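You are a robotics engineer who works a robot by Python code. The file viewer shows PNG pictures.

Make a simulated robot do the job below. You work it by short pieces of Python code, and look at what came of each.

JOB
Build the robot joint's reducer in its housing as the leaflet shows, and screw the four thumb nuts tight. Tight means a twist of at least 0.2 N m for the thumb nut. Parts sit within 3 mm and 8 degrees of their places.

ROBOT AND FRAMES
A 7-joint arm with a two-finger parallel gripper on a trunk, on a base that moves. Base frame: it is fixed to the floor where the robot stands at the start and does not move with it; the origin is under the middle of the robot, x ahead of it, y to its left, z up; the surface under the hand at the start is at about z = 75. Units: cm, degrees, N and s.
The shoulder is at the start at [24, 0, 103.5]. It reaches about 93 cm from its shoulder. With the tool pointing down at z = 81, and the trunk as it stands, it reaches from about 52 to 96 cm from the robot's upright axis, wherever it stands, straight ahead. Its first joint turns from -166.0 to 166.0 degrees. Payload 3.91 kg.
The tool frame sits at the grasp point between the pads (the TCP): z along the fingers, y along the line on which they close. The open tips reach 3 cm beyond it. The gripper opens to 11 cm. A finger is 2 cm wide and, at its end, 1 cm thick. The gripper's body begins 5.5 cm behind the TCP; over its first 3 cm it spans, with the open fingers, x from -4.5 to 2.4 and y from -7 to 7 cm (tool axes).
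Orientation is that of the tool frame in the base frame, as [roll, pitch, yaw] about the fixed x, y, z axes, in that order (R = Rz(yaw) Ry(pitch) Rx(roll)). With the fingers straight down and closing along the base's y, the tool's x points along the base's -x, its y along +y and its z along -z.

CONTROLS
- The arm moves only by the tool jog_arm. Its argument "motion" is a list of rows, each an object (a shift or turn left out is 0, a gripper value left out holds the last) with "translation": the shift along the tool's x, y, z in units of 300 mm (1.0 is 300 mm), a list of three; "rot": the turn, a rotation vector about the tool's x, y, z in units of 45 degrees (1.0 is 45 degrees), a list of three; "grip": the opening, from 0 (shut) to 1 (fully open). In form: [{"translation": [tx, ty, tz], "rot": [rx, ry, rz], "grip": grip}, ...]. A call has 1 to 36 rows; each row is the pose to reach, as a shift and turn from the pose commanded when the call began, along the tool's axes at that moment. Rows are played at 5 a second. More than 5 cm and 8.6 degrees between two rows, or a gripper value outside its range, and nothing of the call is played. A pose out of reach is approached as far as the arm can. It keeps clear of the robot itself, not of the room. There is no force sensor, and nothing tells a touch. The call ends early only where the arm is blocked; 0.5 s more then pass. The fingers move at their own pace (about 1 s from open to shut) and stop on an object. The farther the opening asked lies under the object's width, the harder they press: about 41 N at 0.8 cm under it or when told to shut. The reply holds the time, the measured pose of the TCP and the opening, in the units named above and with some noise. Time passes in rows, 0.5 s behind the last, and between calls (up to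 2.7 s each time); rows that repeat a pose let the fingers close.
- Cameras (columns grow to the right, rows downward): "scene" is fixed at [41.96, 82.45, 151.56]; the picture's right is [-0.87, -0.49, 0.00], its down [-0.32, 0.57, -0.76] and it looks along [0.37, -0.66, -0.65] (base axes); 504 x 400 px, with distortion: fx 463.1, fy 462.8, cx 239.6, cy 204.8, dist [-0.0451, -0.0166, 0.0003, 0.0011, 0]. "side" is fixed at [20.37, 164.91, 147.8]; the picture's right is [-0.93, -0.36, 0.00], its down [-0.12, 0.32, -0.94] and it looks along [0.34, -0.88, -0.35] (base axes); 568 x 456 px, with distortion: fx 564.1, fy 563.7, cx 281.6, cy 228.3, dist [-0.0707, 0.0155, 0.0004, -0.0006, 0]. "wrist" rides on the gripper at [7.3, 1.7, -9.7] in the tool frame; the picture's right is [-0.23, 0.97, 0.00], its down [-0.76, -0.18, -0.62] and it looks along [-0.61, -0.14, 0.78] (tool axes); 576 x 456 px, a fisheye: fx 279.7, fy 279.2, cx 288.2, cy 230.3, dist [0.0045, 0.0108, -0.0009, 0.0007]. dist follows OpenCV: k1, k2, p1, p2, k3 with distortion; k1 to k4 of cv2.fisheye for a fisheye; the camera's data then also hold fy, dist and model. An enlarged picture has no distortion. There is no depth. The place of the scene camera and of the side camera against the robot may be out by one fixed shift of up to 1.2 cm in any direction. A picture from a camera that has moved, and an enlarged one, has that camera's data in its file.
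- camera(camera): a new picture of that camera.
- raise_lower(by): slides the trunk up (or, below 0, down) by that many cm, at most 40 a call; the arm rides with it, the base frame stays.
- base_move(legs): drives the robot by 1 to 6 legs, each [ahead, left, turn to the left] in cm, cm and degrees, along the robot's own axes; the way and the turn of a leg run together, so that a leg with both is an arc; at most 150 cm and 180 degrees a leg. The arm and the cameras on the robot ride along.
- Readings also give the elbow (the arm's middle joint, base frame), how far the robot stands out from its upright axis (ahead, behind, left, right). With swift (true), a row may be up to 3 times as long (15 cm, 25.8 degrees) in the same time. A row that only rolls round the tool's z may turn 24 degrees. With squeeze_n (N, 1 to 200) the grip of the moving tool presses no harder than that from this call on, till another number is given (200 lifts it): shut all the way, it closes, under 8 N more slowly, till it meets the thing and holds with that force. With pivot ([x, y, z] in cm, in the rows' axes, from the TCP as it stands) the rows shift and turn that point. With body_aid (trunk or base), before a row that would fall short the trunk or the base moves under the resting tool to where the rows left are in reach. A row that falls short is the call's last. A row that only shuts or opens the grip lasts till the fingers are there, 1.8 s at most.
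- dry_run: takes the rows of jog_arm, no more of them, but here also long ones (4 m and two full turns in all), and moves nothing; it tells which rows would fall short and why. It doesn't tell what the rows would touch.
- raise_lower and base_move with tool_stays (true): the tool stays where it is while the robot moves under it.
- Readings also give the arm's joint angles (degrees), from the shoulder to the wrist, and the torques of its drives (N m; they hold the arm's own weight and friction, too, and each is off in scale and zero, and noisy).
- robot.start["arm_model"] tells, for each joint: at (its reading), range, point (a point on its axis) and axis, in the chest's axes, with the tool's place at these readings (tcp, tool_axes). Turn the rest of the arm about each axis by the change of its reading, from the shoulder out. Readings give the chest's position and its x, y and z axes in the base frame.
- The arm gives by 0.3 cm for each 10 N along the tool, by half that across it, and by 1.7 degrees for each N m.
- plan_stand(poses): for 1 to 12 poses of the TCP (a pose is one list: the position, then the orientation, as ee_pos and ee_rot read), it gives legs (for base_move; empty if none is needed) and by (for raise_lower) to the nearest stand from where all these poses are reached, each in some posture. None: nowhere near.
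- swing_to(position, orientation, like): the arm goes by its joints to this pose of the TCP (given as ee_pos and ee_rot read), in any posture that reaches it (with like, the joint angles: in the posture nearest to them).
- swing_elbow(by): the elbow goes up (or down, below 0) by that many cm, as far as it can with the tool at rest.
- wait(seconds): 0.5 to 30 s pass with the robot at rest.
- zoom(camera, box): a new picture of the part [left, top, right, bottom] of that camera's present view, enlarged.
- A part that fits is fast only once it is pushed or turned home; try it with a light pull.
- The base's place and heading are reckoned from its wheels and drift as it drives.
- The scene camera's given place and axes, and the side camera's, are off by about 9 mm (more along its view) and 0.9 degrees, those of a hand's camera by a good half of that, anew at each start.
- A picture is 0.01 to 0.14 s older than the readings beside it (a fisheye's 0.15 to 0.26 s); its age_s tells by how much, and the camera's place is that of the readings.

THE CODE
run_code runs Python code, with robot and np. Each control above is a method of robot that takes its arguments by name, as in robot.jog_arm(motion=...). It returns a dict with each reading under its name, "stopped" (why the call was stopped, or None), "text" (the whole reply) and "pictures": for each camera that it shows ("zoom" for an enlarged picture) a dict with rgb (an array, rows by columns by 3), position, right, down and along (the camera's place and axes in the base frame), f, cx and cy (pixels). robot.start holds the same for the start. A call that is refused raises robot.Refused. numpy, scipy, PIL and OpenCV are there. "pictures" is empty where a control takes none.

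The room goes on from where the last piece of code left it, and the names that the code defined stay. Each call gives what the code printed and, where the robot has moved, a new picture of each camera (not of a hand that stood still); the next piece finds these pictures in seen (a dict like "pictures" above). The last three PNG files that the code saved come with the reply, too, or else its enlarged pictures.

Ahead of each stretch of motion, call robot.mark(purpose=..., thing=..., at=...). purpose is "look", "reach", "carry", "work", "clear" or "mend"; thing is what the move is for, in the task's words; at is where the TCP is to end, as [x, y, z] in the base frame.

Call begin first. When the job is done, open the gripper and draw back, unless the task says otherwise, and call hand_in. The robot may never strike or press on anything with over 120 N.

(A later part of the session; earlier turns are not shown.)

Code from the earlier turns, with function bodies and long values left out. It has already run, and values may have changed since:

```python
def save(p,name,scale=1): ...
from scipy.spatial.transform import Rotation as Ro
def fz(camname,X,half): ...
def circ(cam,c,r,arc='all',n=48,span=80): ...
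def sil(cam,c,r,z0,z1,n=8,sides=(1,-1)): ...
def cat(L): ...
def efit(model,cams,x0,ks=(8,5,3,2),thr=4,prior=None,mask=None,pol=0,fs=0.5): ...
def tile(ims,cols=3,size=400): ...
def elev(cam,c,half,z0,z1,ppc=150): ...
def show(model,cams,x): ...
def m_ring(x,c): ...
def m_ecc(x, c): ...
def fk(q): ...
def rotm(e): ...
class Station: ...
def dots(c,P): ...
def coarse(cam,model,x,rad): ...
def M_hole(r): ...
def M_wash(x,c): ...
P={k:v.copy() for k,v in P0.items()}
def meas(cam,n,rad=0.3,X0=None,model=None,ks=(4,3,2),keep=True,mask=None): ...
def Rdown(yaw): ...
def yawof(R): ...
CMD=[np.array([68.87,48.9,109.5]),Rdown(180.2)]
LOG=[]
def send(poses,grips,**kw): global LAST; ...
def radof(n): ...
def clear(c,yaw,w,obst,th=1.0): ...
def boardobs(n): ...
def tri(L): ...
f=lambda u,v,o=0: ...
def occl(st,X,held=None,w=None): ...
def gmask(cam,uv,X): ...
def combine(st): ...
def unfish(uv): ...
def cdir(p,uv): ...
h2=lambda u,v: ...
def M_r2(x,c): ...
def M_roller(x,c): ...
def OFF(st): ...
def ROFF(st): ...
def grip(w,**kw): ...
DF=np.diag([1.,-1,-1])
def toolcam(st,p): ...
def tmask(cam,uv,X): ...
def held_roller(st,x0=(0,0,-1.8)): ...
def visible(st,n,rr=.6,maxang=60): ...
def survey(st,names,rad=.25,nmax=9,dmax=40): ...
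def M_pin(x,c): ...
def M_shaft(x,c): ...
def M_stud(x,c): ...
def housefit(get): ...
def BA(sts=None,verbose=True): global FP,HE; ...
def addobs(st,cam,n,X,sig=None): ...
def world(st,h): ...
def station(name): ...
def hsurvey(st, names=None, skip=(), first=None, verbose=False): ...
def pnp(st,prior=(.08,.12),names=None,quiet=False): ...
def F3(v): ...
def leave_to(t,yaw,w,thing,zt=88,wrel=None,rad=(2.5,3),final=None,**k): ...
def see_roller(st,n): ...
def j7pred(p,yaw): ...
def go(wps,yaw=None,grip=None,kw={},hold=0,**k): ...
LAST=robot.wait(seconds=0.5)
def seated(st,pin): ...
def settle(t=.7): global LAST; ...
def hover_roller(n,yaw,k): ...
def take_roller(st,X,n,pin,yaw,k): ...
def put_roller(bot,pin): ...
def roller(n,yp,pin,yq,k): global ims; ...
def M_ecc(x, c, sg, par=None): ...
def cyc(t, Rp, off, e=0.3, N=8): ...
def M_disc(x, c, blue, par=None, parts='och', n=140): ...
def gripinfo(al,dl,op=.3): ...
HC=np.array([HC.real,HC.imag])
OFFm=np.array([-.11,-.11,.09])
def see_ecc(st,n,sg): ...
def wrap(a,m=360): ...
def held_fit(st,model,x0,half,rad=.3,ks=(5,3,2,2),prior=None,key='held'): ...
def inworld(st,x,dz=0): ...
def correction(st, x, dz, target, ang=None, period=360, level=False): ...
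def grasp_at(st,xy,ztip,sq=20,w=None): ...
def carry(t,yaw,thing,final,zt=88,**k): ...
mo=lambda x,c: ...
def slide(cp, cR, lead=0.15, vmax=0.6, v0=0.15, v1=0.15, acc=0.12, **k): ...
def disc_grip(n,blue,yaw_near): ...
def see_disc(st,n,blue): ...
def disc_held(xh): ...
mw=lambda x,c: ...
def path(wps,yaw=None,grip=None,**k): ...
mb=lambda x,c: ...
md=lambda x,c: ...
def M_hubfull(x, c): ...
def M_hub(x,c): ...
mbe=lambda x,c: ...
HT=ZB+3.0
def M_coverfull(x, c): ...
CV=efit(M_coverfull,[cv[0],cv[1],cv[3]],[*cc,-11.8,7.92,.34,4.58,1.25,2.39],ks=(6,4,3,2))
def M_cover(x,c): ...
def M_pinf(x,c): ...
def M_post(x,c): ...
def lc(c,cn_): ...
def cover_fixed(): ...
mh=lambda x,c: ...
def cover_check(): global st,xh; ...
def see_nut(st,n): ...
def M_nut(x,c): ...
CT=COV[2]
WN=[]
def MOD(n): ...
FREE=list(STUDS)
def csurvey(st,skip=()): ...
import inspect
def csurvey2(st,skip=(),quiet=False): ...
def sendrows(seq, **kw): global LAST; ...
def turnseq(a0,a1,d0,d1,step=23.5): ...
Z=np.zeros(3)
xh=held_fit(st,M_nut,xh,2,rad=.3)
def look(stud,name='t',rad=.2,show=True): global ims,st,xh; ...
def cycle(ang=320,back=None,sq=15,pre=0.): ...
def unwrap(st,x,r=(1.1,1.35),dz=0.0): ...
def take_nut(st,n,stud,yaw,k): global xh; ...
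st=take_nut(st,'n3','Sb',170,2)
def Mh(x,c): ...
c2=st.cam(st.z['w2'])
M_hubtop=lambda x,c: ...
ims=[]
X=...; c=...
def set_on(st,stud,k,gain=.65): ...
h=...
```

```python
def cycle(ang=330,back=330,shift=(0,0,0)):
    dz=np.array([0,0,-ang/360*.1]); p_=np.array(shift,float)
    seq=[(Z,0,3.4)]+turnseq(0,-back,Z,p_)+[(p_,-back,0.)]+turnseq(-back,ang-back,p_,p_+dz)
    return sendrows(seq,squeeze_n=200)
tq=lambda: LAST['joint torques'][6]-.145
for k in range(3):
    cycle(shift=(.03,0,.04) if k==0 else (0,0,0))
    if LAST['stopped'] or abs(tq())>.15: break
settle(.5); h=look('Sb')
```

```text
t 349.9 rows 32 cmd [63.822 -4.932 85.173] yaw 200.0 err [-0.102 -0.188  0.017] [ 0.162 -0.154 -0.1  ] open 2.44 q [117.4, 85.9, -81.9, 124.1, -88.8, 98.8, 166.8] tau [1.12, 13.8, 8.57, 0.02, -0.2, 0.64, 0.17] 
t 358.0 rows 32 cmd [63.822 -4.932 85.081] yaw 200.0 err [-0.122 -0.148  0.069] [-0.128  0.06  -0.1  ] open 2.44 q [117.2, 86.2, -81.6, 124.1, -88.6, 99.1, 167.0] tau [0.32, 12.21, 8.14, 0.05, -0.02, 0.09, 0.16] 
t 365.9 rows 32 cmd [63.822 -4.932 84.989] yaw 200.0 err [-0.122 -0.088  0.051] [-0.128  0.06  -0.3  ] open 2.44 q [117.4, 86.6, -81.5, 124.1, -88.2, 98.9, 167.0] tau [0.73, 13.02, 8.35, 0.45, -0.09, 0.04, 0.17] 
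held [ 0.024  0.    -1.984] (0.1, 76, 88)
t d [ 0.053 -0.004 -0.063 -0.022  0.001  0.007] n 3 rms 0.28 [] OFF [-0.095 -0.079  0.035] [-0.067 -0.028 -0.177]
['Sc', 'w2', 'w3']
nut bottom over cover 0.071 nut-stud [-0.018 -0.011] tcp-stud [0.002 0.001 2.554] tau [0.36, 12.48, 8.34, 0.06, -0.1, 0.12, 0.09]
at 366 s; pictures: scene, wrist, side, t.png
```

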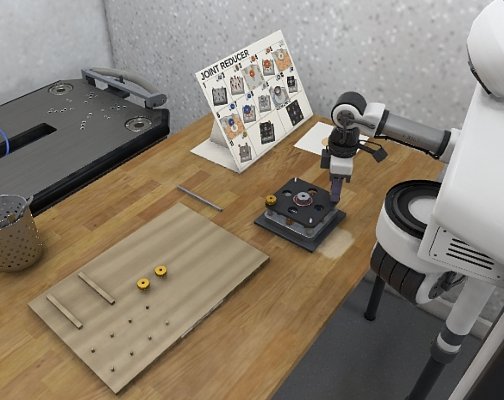

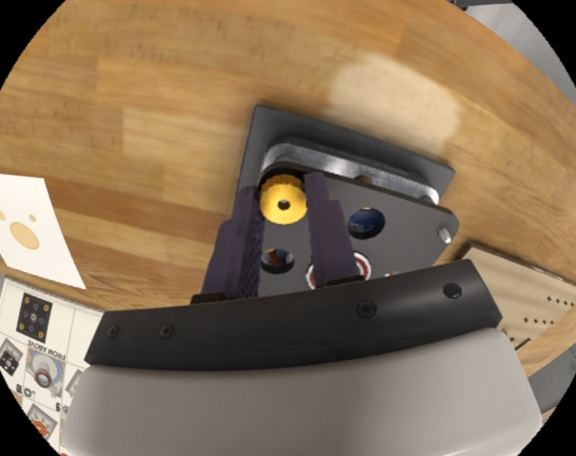

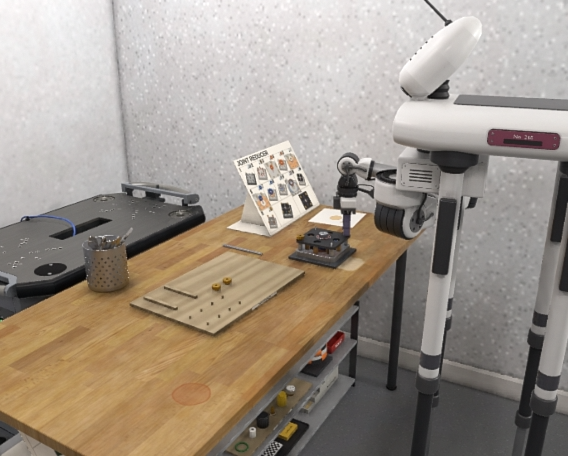

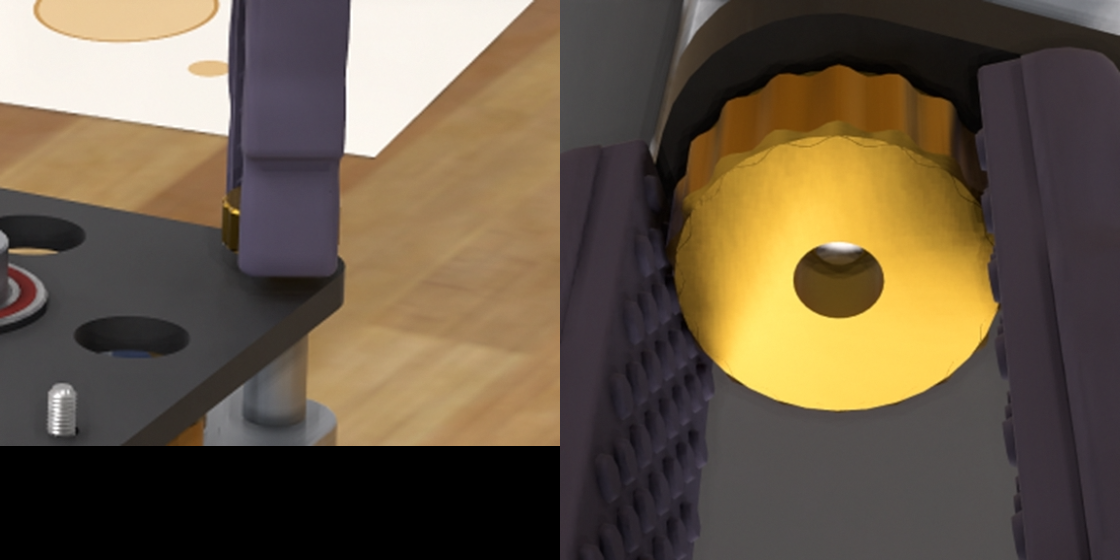

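```python
def finish(first,target=.37):
    # last stroke: seat the nut, then turn on until the wrist torque says tight
    seq=[(Z,0,3.4)]+turnseq(0,-330,Z,Z)+[(Z,-330,0.)]+turnseq(-330,first-330,Z,[0,0,-.06])
    sendrows(seq,squeeze_n=200); a=first; T=[(a,round(tq(),2))]
    while tq()<target and a<330 and not LAST['stopped']:
        s_=float(min(330-a,np.clip((target+.04-tq())/.003,20,90)))
        if 330-a-s_<15: s_=330-a
        sendrows(turnseq(0,s_,Z,Z,step=15)); a+=s_; T.append((a,round(tq(),2)))
    print(T); return T
T=finish(260)
```

```text
t 373.0 rows 29 cmd [63.822 -4.932 84.929] yaw 270.0 err [-0.092 -0.078  0.121] [  0.28    0.009 130.7  ] open 2.44 q [117.9, 93.7, -83.8, 123.6, -83.4, 93.2, -34.5] tau [-0.06, 11.92, 8.25, -0.07, -0.06, 0.11, 0.02] STOPPED stopped in row 25: the arm was blocked (arm near the robot's body); the commanded pose is now the measured onetime_s: 373.0
ee_pos: [63.73, -5.01, 85.05]
ee_rot: [-179.8, 0.1, 40.7]
opening: 2.44
joint angles: [117.9, 93.7, -83.8, 123.6, -83.4, 93.2, -34.5]
joint torques: [-0.06, 11.92, 8.25, -0.07, -0.06, 0.11, 0.02]
elbow: [27.54, -5.73, 103.33]
joints allow a turn about the tool's z of: [0.0, -130.0]
trunk travel left (down, up): [-52.1, 16.2]
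robot x, y, heading: [17.34, 27.94, 0.2]
stands out: [55.6, 34.0, 34.0, 40.6]
chest position: [31.29, 27.78, 100.56]
chest axes: [[1.0, 0.003, 0.0], [-0.003, 1.0, 0.0], [0.0, 0.0, 1.0]]
stopped in row 25: the arm was blocked (arm near the robot's body); the commanded pose is now the measured one
[(260, -0.12)]
at 373 s; pictures: scene, wrist, side
```

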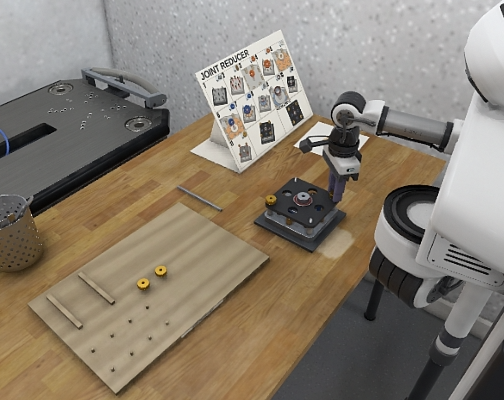

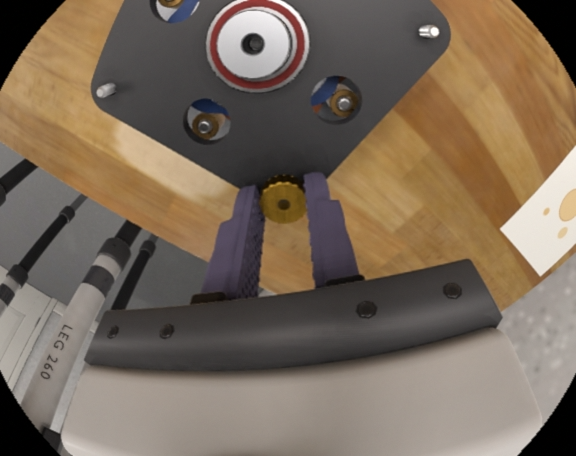

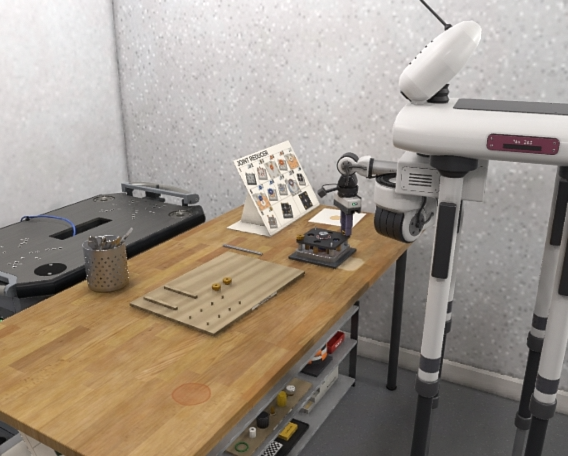

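```python
CMD[1]=Rdown(40.7); CMD[0]=np.array([63.822,-4.932,84.96])
def dry(seq):
    rows=[{'translation':[float(v) for v in CMD[1].T@np.array(d,float)/30],'rot':[0.,0.,float(a/45)]} for d,a,g in seq]
    r=robot.dry_run(motion=rows); print(r['text'])
dry(turnseq(0,190,Z,Z))
dry(turnseq(0,20,Z,Z))
for e in LOG[-8:]: print(e[2]['time_s'],e[2]['joint angles'],e[2]['elbow'],e[2]['chest position'],e[2]['stands out'])
a=robot.zoom(camera='side',box=[300,60,520,260])['pictures']['zoom']; save(a,'a.png',1.5)
a=robot.zoom(camera='scene',box=[300,40,503,300])['pictures']['zoom']; save(a,'b.png',1.5)
```

```text
every row is in reach
every row is in reach
330.6 [51.8, 92.5, -93.6, 88.7, -87.3, 86.6, -23.1] [66.21, 1.4, 102.05] [31.18, 27.86, 100.94] [87.6, 34.0, 34.0, 34.0]
335.4 [117.3, 88.5, -79.9, 123.9, -85.8, 99.3, -162.8] [28.21, -5.74, 100.67] [31.31, 27.85, 101.14] [50.9, 34.0, 34.0, 40.5]
337.2 [117.3, 87.9, -81.0, 124.0, -86.8, 98.7, -162.9] [27.98, -5.96, 100.21] [31.31, 27.85, 101.14] [51.0, 34.0, 34.0, 40.5]
341.3 [117.3, 86.1, -81.0, 124.1, -88.3, 99.7, 167.1] [27.87, -5.64, 99.86] [31.29, 27.76, 101.5] [51.0, 34.0, 34.0, 40.4]
349.9 [117.4, 85.9, -81.9, 124.1, -88.8, 98.8, 166.8] [28.0, -5.44, 100.2] [31.26, 27.76, 102.16] [51.1, 34.0, 34.0, 40.3]
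358.0 [117.2, 86.2, -81.6, 124.1, -88.6, 99.1, 167.0] [28.0, -5.93, 99.85] [31.31, 27.81, 101.79] [51.1, 34.0, 34.0, 40.3]
365.9 [117.4, 86.6, -81.5, 124.1, -88.2, 98.9, 167.0] [28.07, -5.6, 99.92] [31.22, 27.81, 101.47] [51.1, 34.0, 34.0, 40.4]
373.0 [117.9, 93.7, -83.8, 123.6, -83.4, 93.2, -34.5] [27.54, -5.73, 103.33] [31.29, 27.78, 100.56] [55.6, 34.0, 34.0, 40.6]
at 373 s; pictures: scene, wrist, side, a.png, b.png
```

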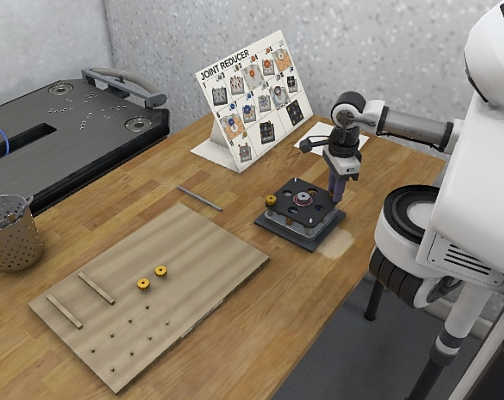

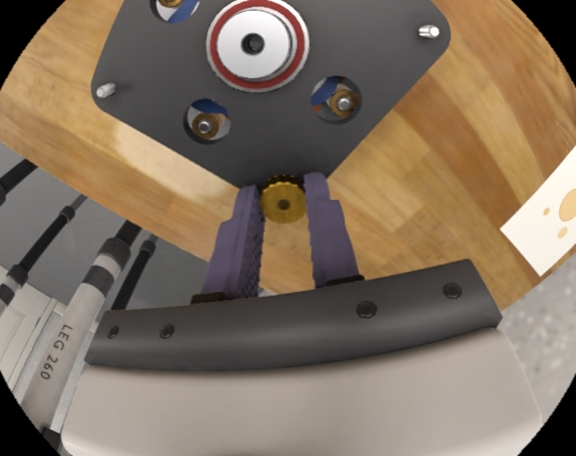

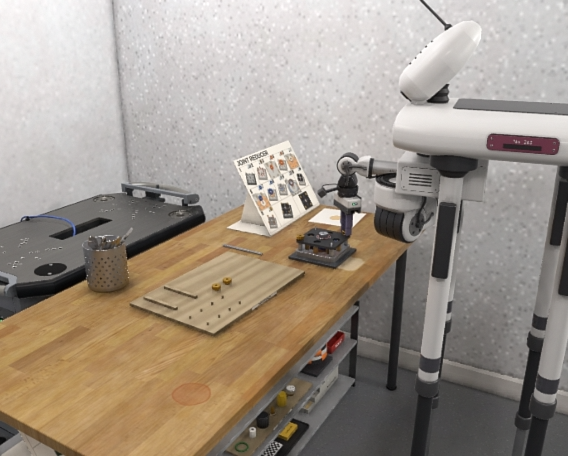

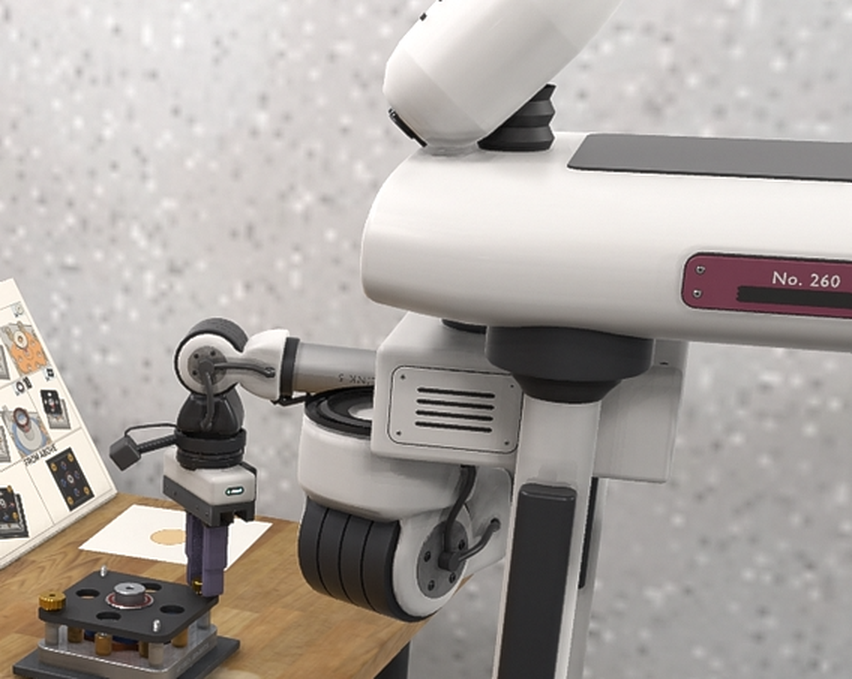

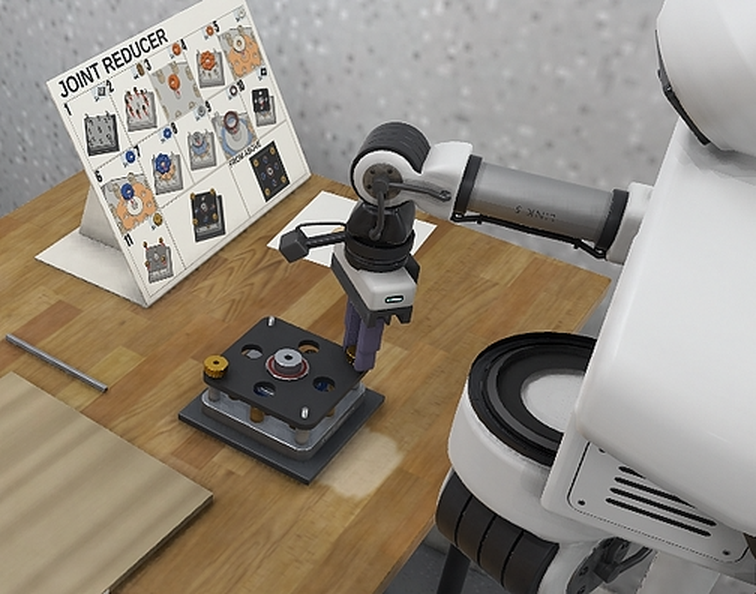

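```python
robot.mark(purpose='mend',thing='thumb nut 2',at=F3(CMD[0]))
r=robot.swing_elbow(by=-4); LAST=r; print(r['text'])
if not r['stopped'] and r['elbow'][2]<101.5:
    robot.mark(purpose='work',thing='thumb nut 2',at=F3(CMD[0]-[0,0,.03]))
    sendrows(turnseq(0,135,Z,[0,0,-.03],step=17),squeeze_n=200); print(LAST['elbow'],tq())
```

```text
time_s: 373.6
ee_pos: [63.73, -5.01, 85.05]
ee_rot: [-179.8, 0.0, 40.8]
opening: 2.44
joint angles: [117.8, 92.2, -83.1, 123.6, -84.2, 94.6, -34.4]
joint torques: [0.33, 13.13, 8.33, 0.01, -0.03, 0.02, 0.15]
elbow: [27.7, -5.45, 102.2]
trunk travel left (down, up): [-52.1, 16.2]
robot x, y, heading: [17.34, 27.94, 0.2]
stands out: [55.6, 34.0, 34.0, 40.6]
chest position: [31.18, 27.8, 100.52]
chest axes: [[1.0, 0.003, 0.0], [-0.003, 1.0, 0.0], [0.0, 0.0, 1.0]]
at 374 s; pictures: scene, wrist, side
```

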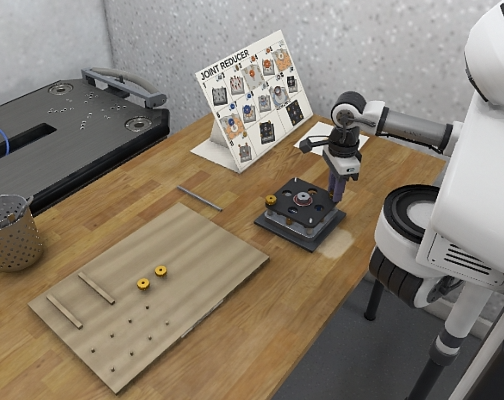

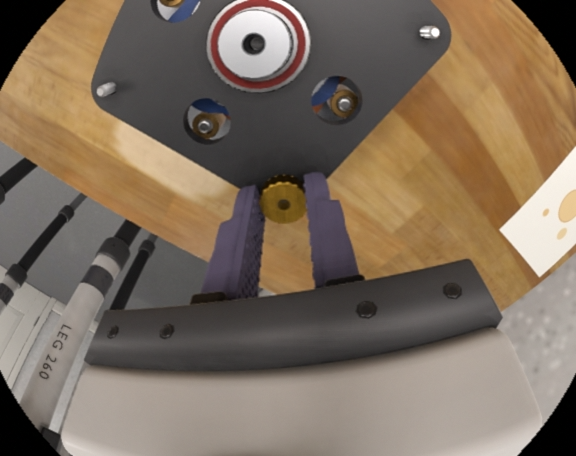

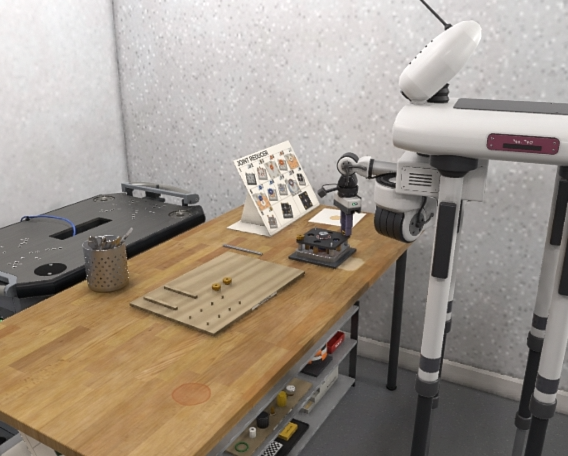

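```python
robot.mark(purpose='work',thing='thumb nut 2',at=F3(CMD[0]-[0,0,.03]))
sendrows(turnseq(0,135,Z,[0,0,-.03],step=15),squeeze_n=200); print(LAST['elbow'],tq())
```

```text
t 375.8 rows 9 cmd [63.822 -4.932 84.93 ] yaw 265.7 err [-0.102 -0.058  0.1  ] [-0.1    0.007  0.8  ] open 2.41 q [118.5, 100.6, -87.6, 123.7, -79.8, 86.2, 98.8] tau [-0.87, 12.09, 8.57, -1.03, 0.28, -0.58, 0.59] 
[27.74, -4.7, 107.51] 0.44499999999999995
at 376 s; pictures: scene, wrist, side
```

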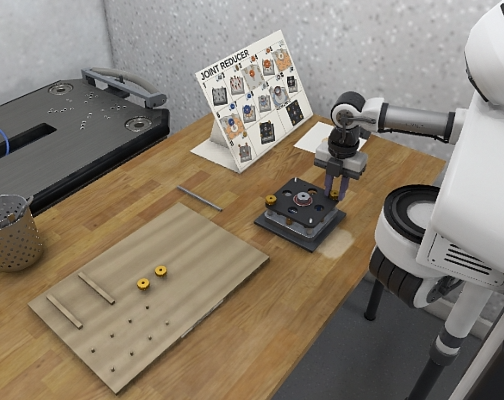

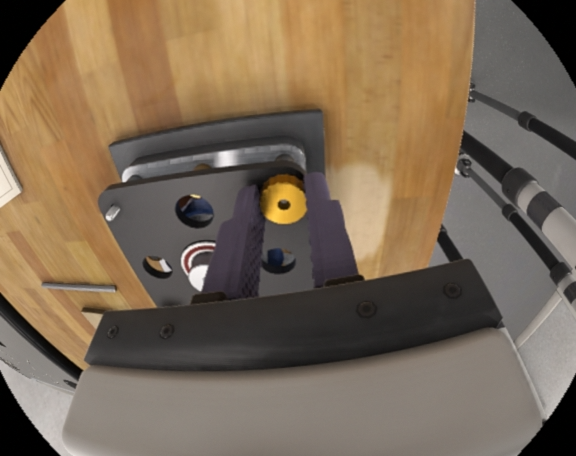

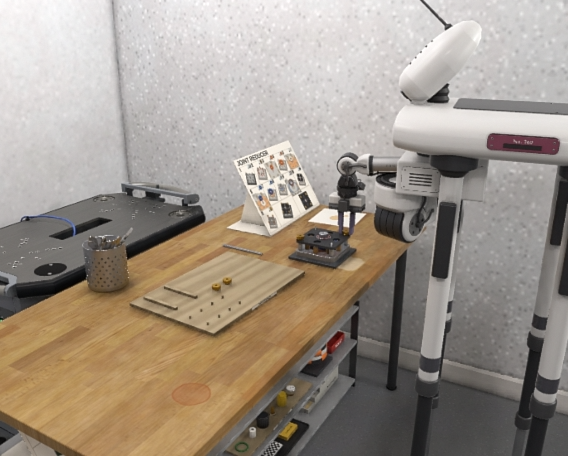

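```python
FREE.remove('Sb'); ims=[]
n='n1'; t=P[n]+[0,0,3.7]-OFFm
leave_to(t,70,3.5,('thumb nut 2','thumb nut 3'),zt=88.5,final=P[n]+[0,0,2.0],yspan=(.08,.94))
settle(.6); st=station('h'+n); X=see_nut(st,n); save(tile(ims,2,500),'t.png')
```

```text
t 376.6 rows 1 cmd [63.822 -4.932 84.93 ] yaw 265.7 err [-0.082 -0.038  0.1  ] [0.107 0.092 0.1  ] open 3.53 q [118.5, 100.6, -87.6, 123.8, -79.8, 86.2, 99.5] tau [0.86, 12.86, 8.21, -1.13, -0.05, 0.17, 0.2] chest z 100.51 
t 377.5 rows 32 cmd [89.281 32.464 81.319] yaw 70.0 err [-25.601 -37.504   4.071] [  -0.141    0.03  -164.2  ] open 3.53 q [118.5, 100.9, -87.1, 123.7, -79.3, 86.4, 99.5] tau [0.4, 12.03, 8.42, -0.91, 0.02, 0.13, 0.1] chest z 100.5 STOPPED stopped in row 3: the arm was blocked; the commanded pose is now the measured onetime_s: 377.5
ee_pos: [63.68, -5.04, 85.39]
ee_rot: [179.9, 0.0, -94.2]
opening: 3.53
joint angles: [118.5, 100.9, -87.1, 123.7, -79.3, 86.4, 99.5]
joint torques: [0.4, 12.03, 8.42, -0.91, 0.02, 0.13, 0.1]
elbow: [27.73, -4.92, 107.86]
joints allow a turn about the tool's z of: [70.0, -270.0]
trunk travel left (down, up): [-52.1, 16.1]
robot x, y, heading: [17.34, 27.94, 0.2]
stands out: [52.1, 34.0, 34.0, 42.9]
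chest position: [31.18, 27.81, 100.5]
chest axes: [[1.0, 0.003, 0.0], [-0.003, 1.0, 0.0], [0.0, 0.0, 1.0]]
stopped in row 3: the arm was blocked; the commanded pose is now the measured one
n1 seen - map [-0.274 -0.969  0.   ] (None, 0, 88)
at 378 s; pictures: scene, wrist, side, t.png
```

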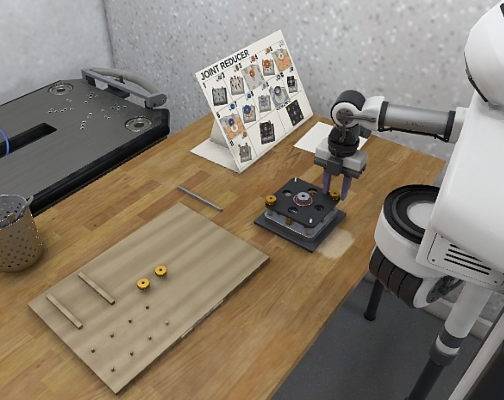

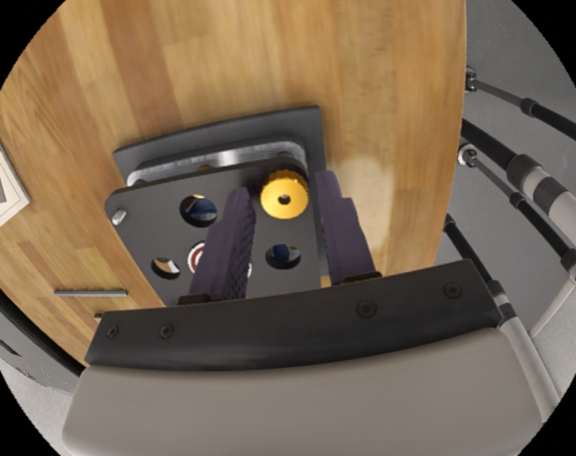

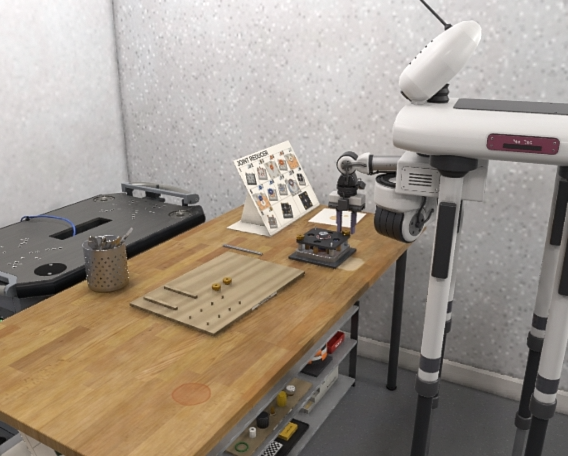

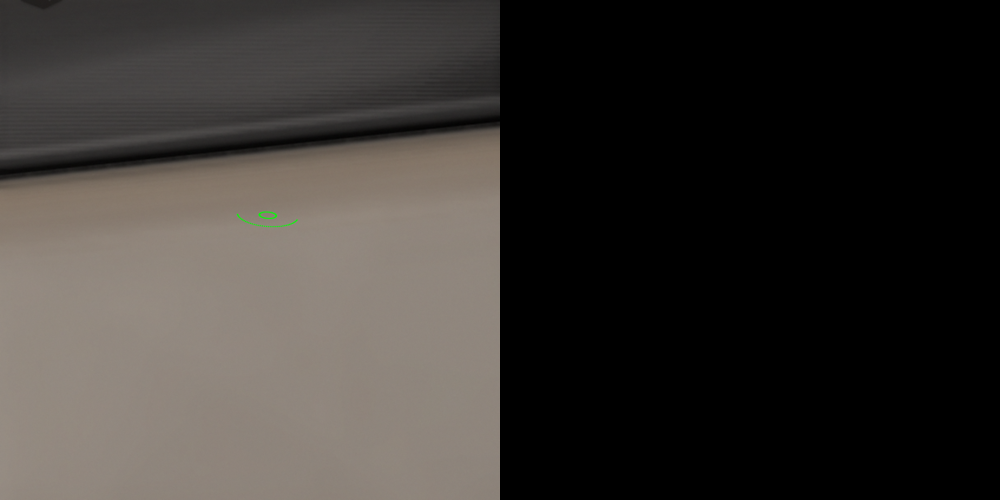

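```python
CMD[1]=Rdown(265.8); CMD[0]=np.array([63.68,-5.04,85.39])+[.1,.09,-.08]
dry([(np.array([0,0,z]),0,None) for z in (.5,1,2,3,4)])
print('---'); dry([(np.array([0,0,z]),-a,None) for z,a in ((0,20),(0,40),(0,60),(0,80),(1,100),(2,100),(3,100),(4,100))])
print('---'); print(robot.plan_stand(poses=[[63.7,-5,88,180,0,-94],[65.4,6.1,85,180,0,-94],[65.4,6.1,88,180,0,180],[74.8,-6.7,85,180,0,-94],[89.2,32.4,80,180,0,70]])['text'])
a=robot.zoom(camera='wrist',box=[380,0,575,300])['pictures']['zoom']; save(a,'a.png',1.5)
a=robot.zoom(camera='side',box=[350,110,510,240])['pictures']['zoom']; save(a,'b.png',1.5)
```

```text
every row is in reach
---
every row is in reach
---
legs: []
by: 0.0
at 378 s; pictures: scene, wrist, side, a.png, b.png
```

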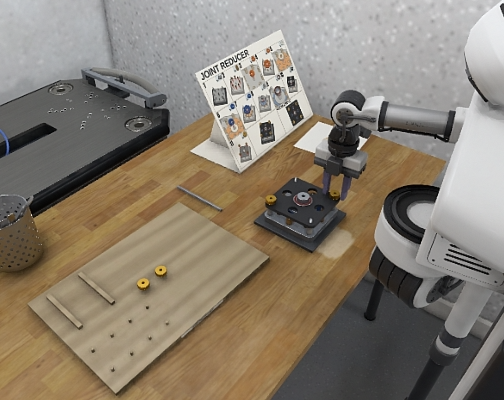

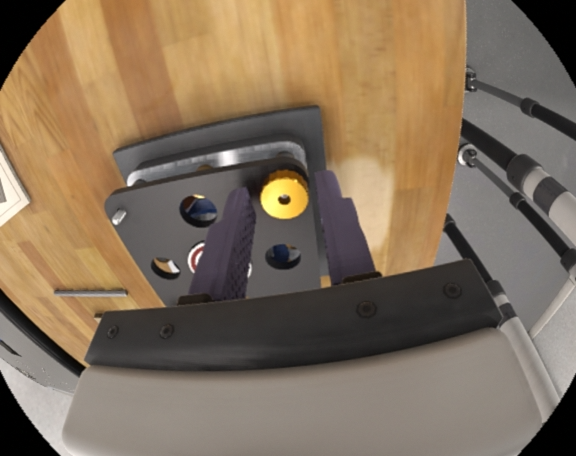

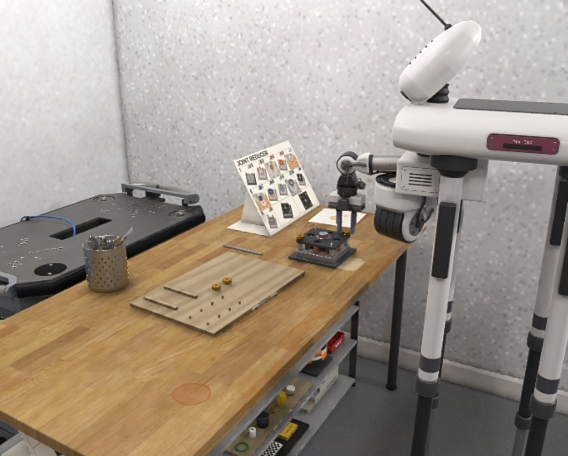

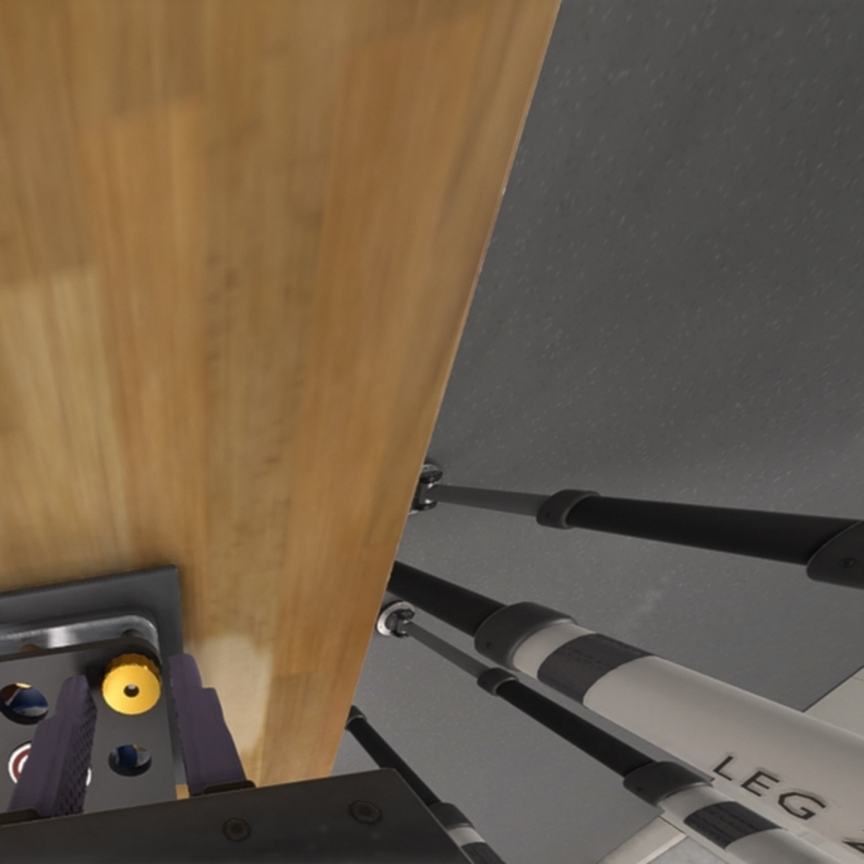

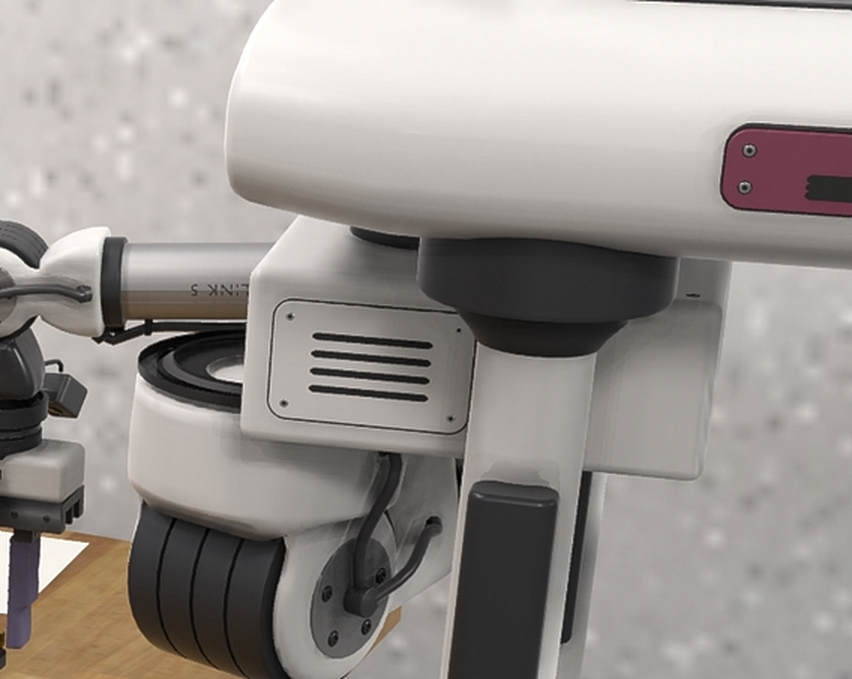

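```python
robot.mark(purpose='clear',thing='thumb nut 2',at=F3(CMD[0]+[0,0,3]))
r=robot.raise_lower(by=3); LAST=r; print(r['text'])
CMD[0]=np.array(r['ee_pos'])+[.1,.09,-.08]
if not r['stopped'] and r['ee_pos'][2]>88:
    t=P[n]+[0,0,3.7]-OFFm
    robot.mark(purpose='reach',thing='thumb nut 3',at=F3(P[n]+[0,0,2.0]))
    go([[CMD[0][0]+10,CMD[0][1]+4,88.4],[t[0],t[1],86],t],yaw=70,rad=[5,3],v0=.5,v1=.15,yspan=(.1,.95))
    if not LAST['stopped']:
        settle(.6); ims=[]; st=station('h'+n); X=see_nut(st,n); save(tile(ims,2,500),'t.png')
```

```text
time_s: 379.1
ee_pos: [63.71, -5.03, 88.4]
ee_rot: [179.9, 0.0, -94.2]
opening: 3.53
joint angles: [118.5, 101.0, -87.0, 123.6, -79.1, 86.5, 99.5]
joint torques: [0.43, 12.74, 8.4, -1.44, 0.05, 0.21, 0.12]
elbow: [27.62, -4.73, 110.19]
trunk travel left (down, up): [-55.1, 13.1]
robot x, y, heading: [17.34, 27.94, 0.2]
stands out: [52.2, 34.0, 34.0, 42.9]
chest position: [31.25, 27.73, 103.48]
chest axes: [[1.0, 0.003, -0.0001], [-0.003, 1.0, 0.0], [0.0001, 0.0, 1.0]]
t 386.4 rows 33 cmd [89.281 32.464 81.319] yaw 70.0 err [-0.081  0.006  0.121] [-0.257 -0.119 -0.2  ] open 3.53 q [48.4, 91.3, -93.9, 107.7, -90.0, 86.0, -10.3] tau [0.13, 14.8, 9.09, 0.35, -0.02, 0.12, 0.15] chest z 103.84 
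n1 seen - map [0.037 0.048 0.041] (0.13, 81, 88)
at 387 s; pictures: scene, wrist, side, t.png
```

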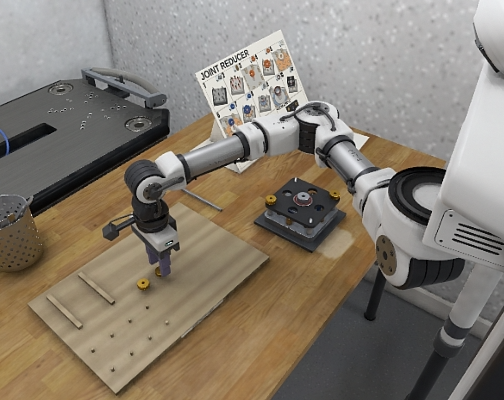

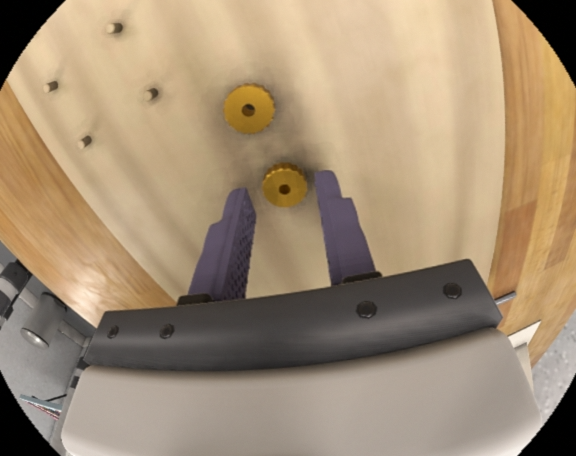

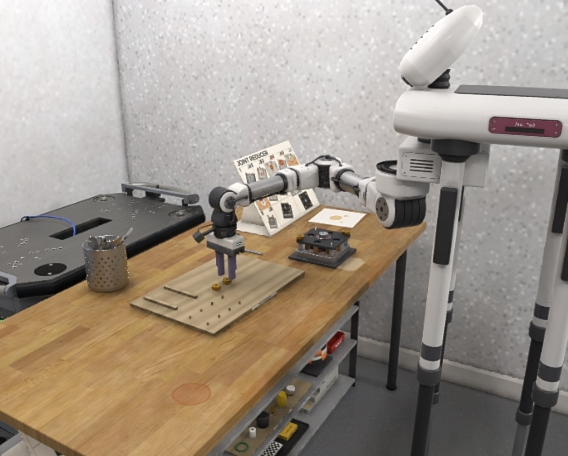

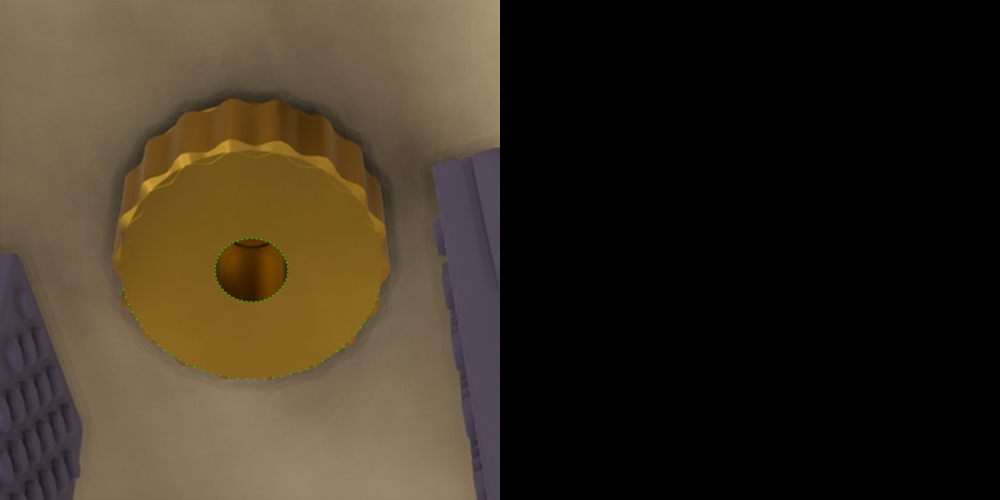

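```python
P['n0']=P['Sd']+[-.005,-.005,.51]; P['n3']=P['Sb']+[-.005,-.005,.51]; P['hb']=np.r_[HC,HT]+[-.045,-.04,0]
PLACED=['n0','n3']
def csurvey2(st,skip=(),quiet=False):
    C,_=st.pose(); names=[]
    for n in FREE+WN+['p1','p3','p5','p7','hb']+PLACED:
        if n in skip or not visible(st,n,.25 if n[0] in 'Sp' else .9,66): continue
        if n[0]=='p':
            X=P[n]; ok=True
            for z in (CT,CT-.8):
                Y=X+(C-X)*(z-X[2])/(C[2]-X[2]); ok&=min(np.hypot(*(Y-P[w])[:2]) for w in WN)<CV[7]-.3
            if not ok: continue
        names.append(n)
    for n in names: st.zoom(P[n],1.9,n,minh=36)
    for it in range(3):
        st.obs=[]
        for n in names:
            c=st.cam(st.z[n]); X=meas(c,n,[.3,.06,0][it],mask=gmask,ks=(4,3,2) if it<2 else (2,2),keep=it==2,model={'h':M_hubtop,'n':M_nut}.get(n[0]))
            if it==2 and not quiet: print(n,X-P[n],efit.q)
            if efit.q[0] is not None and efit.q[1]>.3*efit.q[2] and efit.q[0]<1.1: addobs(st,c,n,X,sig={'S':.007,'p':.008,'n':.012}.get(n[0],.02))
        pnp(st,quiet=it<2)
    print([o[0] for o in st.obs])
ims=[]
st=take_nut(st,'n1','Sc',188,3); save(tile(ims,4,280),'t.png')
a=lc(fz('side',P['Sc']+[0,0,.5],2.5),'side'); save(a.p,'a.png')
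```

```text
n1 seen - map [0.037 0.048 0.041] (0.12, 82, 88)
down [-0.005 -0.047 -1.685]
t 389.0 rows 6 cmd [89.275 32.417 79.634] yaw 70.0 err [-0.155 -0.177 -0.024] [-0.068 -0.188  0.1  ] open 2.43 q [48.5, 90.2, -95.6, 107.6, -91.6, 84.7, -10.8] tau [-0.12, 14.63, 9.39, 0.42, -0.03, 0.1, 0.19] chest z 103.84 
held [ 0.103 -0.003 -2.035] (0.12, 71, 88)
t 394.1 rows 24 cmd [65.598  6.202 86.355] yaw 188.0 err [-0.058 -0.112  0.055] [ 0.184  0.127 -0.2  ] open 2.43 q [110.3, 87.9, -81.9, 137.2, -85.4, 97.1, -160.6] tau [0.41, 10.75, 7.47, 0.08, -0.08, 0.12, 0.22] chest z 103.12 
held [ 0.085  0.003 -2.058] (0.08, 76, 88)
Sa [ 0.001 -0.001  0.   ] (0.05, 48, 48)
w2 [-0.011 -0.018  0.   ] (0.51, 40, 48)
w3 [ 0.002 -0.014  0.   ] (0.42, 44, 48)
hb [0.007 0.007 0.   ] (0.14, 61, 80)
n3 [0.001 0.01  0.   ] (0.1, 87, 88)
oSc d [-0.01   0.046 -0.019  0.036  0.048  0.011] n 5 rms 0.46 [] OFF [-0.044 -0.057  0.117] [ 0.15   0.18  -0.207]
['Sa', 'w2', 'w3', 'hb', 'n3']
off target [0.034 0.079 0.444] angle None tilt [-0.18  0.15]
at 395 s; pictures: scene, wrist, side, t.png, a.png
```

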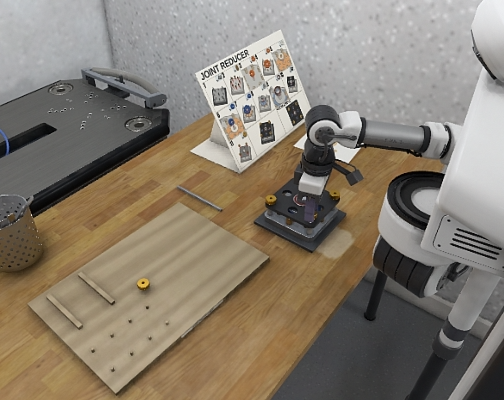

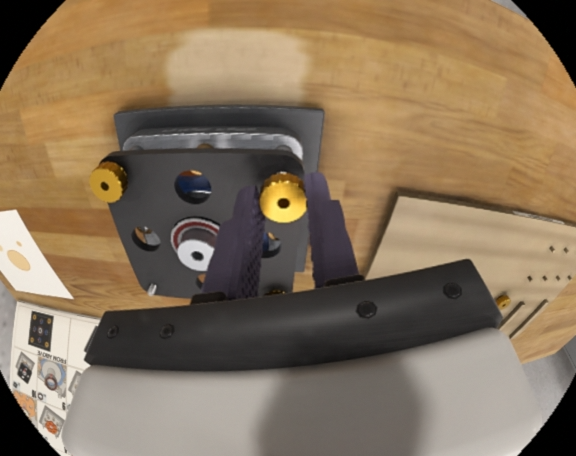

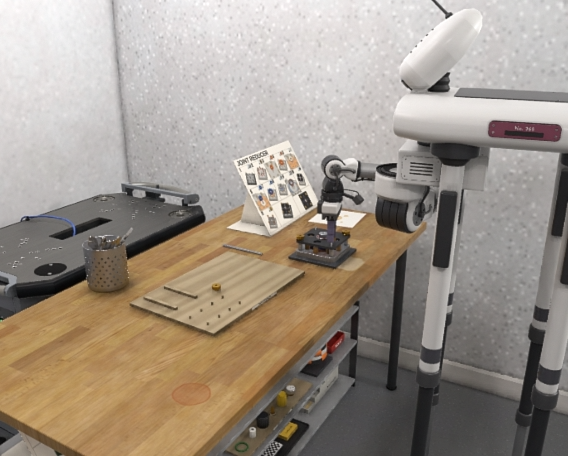

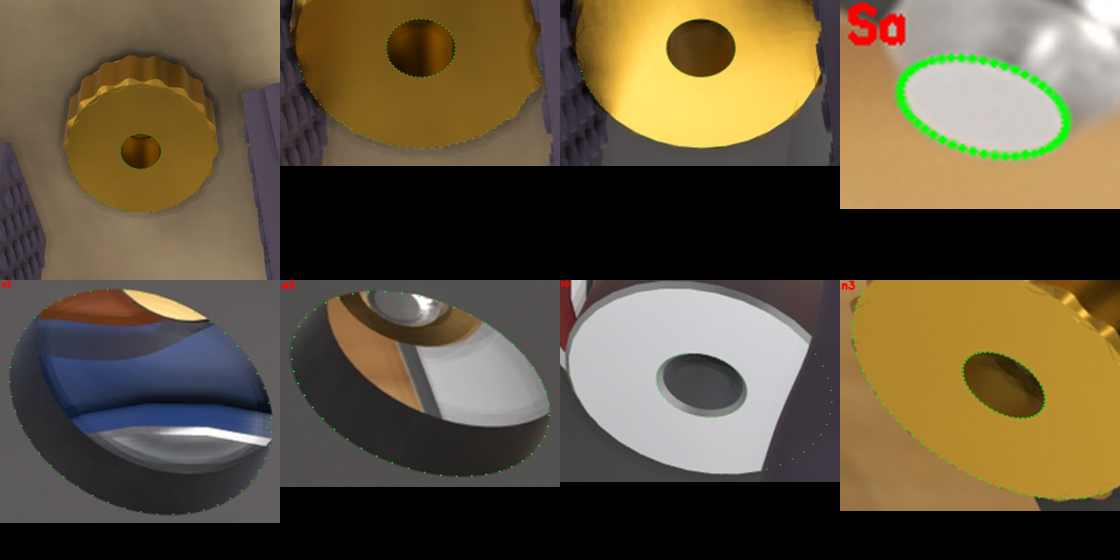

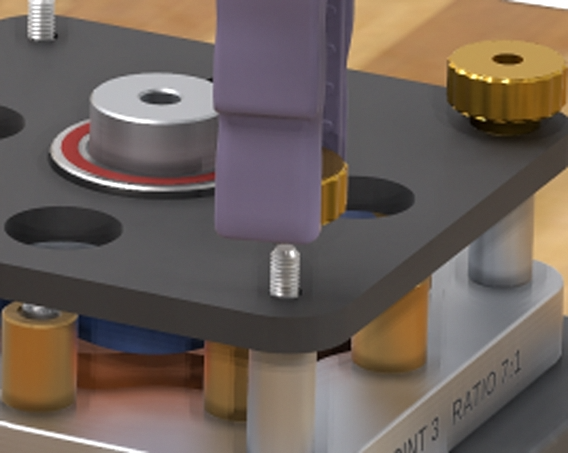

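```python
def first_stroke():
    o=DF@np.r_[xh[:2],0]; seq=[]
    for d,a,g in turnseq(0,330,Z,[0,0,-.085]):
        seq.append((d+CMD[1]@(o-Ro.from_euler('z',a,degrees=True).as_matrix()@o),a,None))
    return sendrows(seq)
h=set_on(st,'Sc',3)
if abs(h-.42)<.08 and not LAST['stopped']:
    robot.mark(purpose='work',thing='thumb nut 3',at=F3(CMD[0]-[0,0,.4]))
    first_stroke(); settle(.5); h=look('Sc',rad=0); print(LAST['elbow'])
```

```text
off target [0.034 0.079 1.114] angle None tilt [-0.18  0.15]
t 396.1 rows 6 cmd [65.576  6.151 85.241] yaw 188.0 err [-0.226 -0.111  0.259] [ 0.184  0.127 -0.2  ] open 2.43 q [110.5, 87.2, -83.5, 137.3, -87.0, 96.5, -160.8] tau [-0.95, 10.25, 6.26, 0.0, -0.01, -0.6, 0.14] chest z 103.13 
held [ 0.104  0.001 -2.048] (0.08, 76, 88)
t d [ 0.073  0.023  0.04  -0.005  0.025  0.07 ] n 2 rms 0.46 [] OFF [-0.098 -0.082  0.235] [ 0.128  0.155 -0.087]
['w3', 'n3']
nut bottom over cover 0.459 nut-stud [-0.059  0.001] tcp-stud [0.053 0.008 3.006] tau [-0.74, 10.38, 6.82, 0.3, 0.03, -0.46, 0.2]
t 400.2 rows 15 cmd [65.555  6.2   85.156] yaw 218.0 err [-0.155 -0.12   0.194] [-0.202  0.096 -0.2  ] open 2.43 q [111.2, 96.9, -89.2, 137.6, -84.8, 85.6, 168.7] tau [0.03, 10.64, 5.16, -0.09, 0.06, 0.13, 0.22] 
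held [ 0.105  0.002 -2.046] (0.08, 76, 88)
t d [ 0.053  0.003 -0.003  0.041  0.043 -0.03 ] n 7 rms 0.40 [] OFF [-0.076 -0.079  0.217] [-0.158  0.163 -0.196]
['Sa', 'w0', 'w2', 'w3', 'p7', 'hb', 'n3']
nut bottom over cover 0.358 nut-stud [-0.038 -0.015] tcp-stud [0.053 0.061 2.903] tau [0.29, 10.33, 5.33, 0.04, -0.03, 0.2, 0.16]
[31.83, -6.65, 108.54]
at 401 s; pictures: scene, wrist, side, t.png
```

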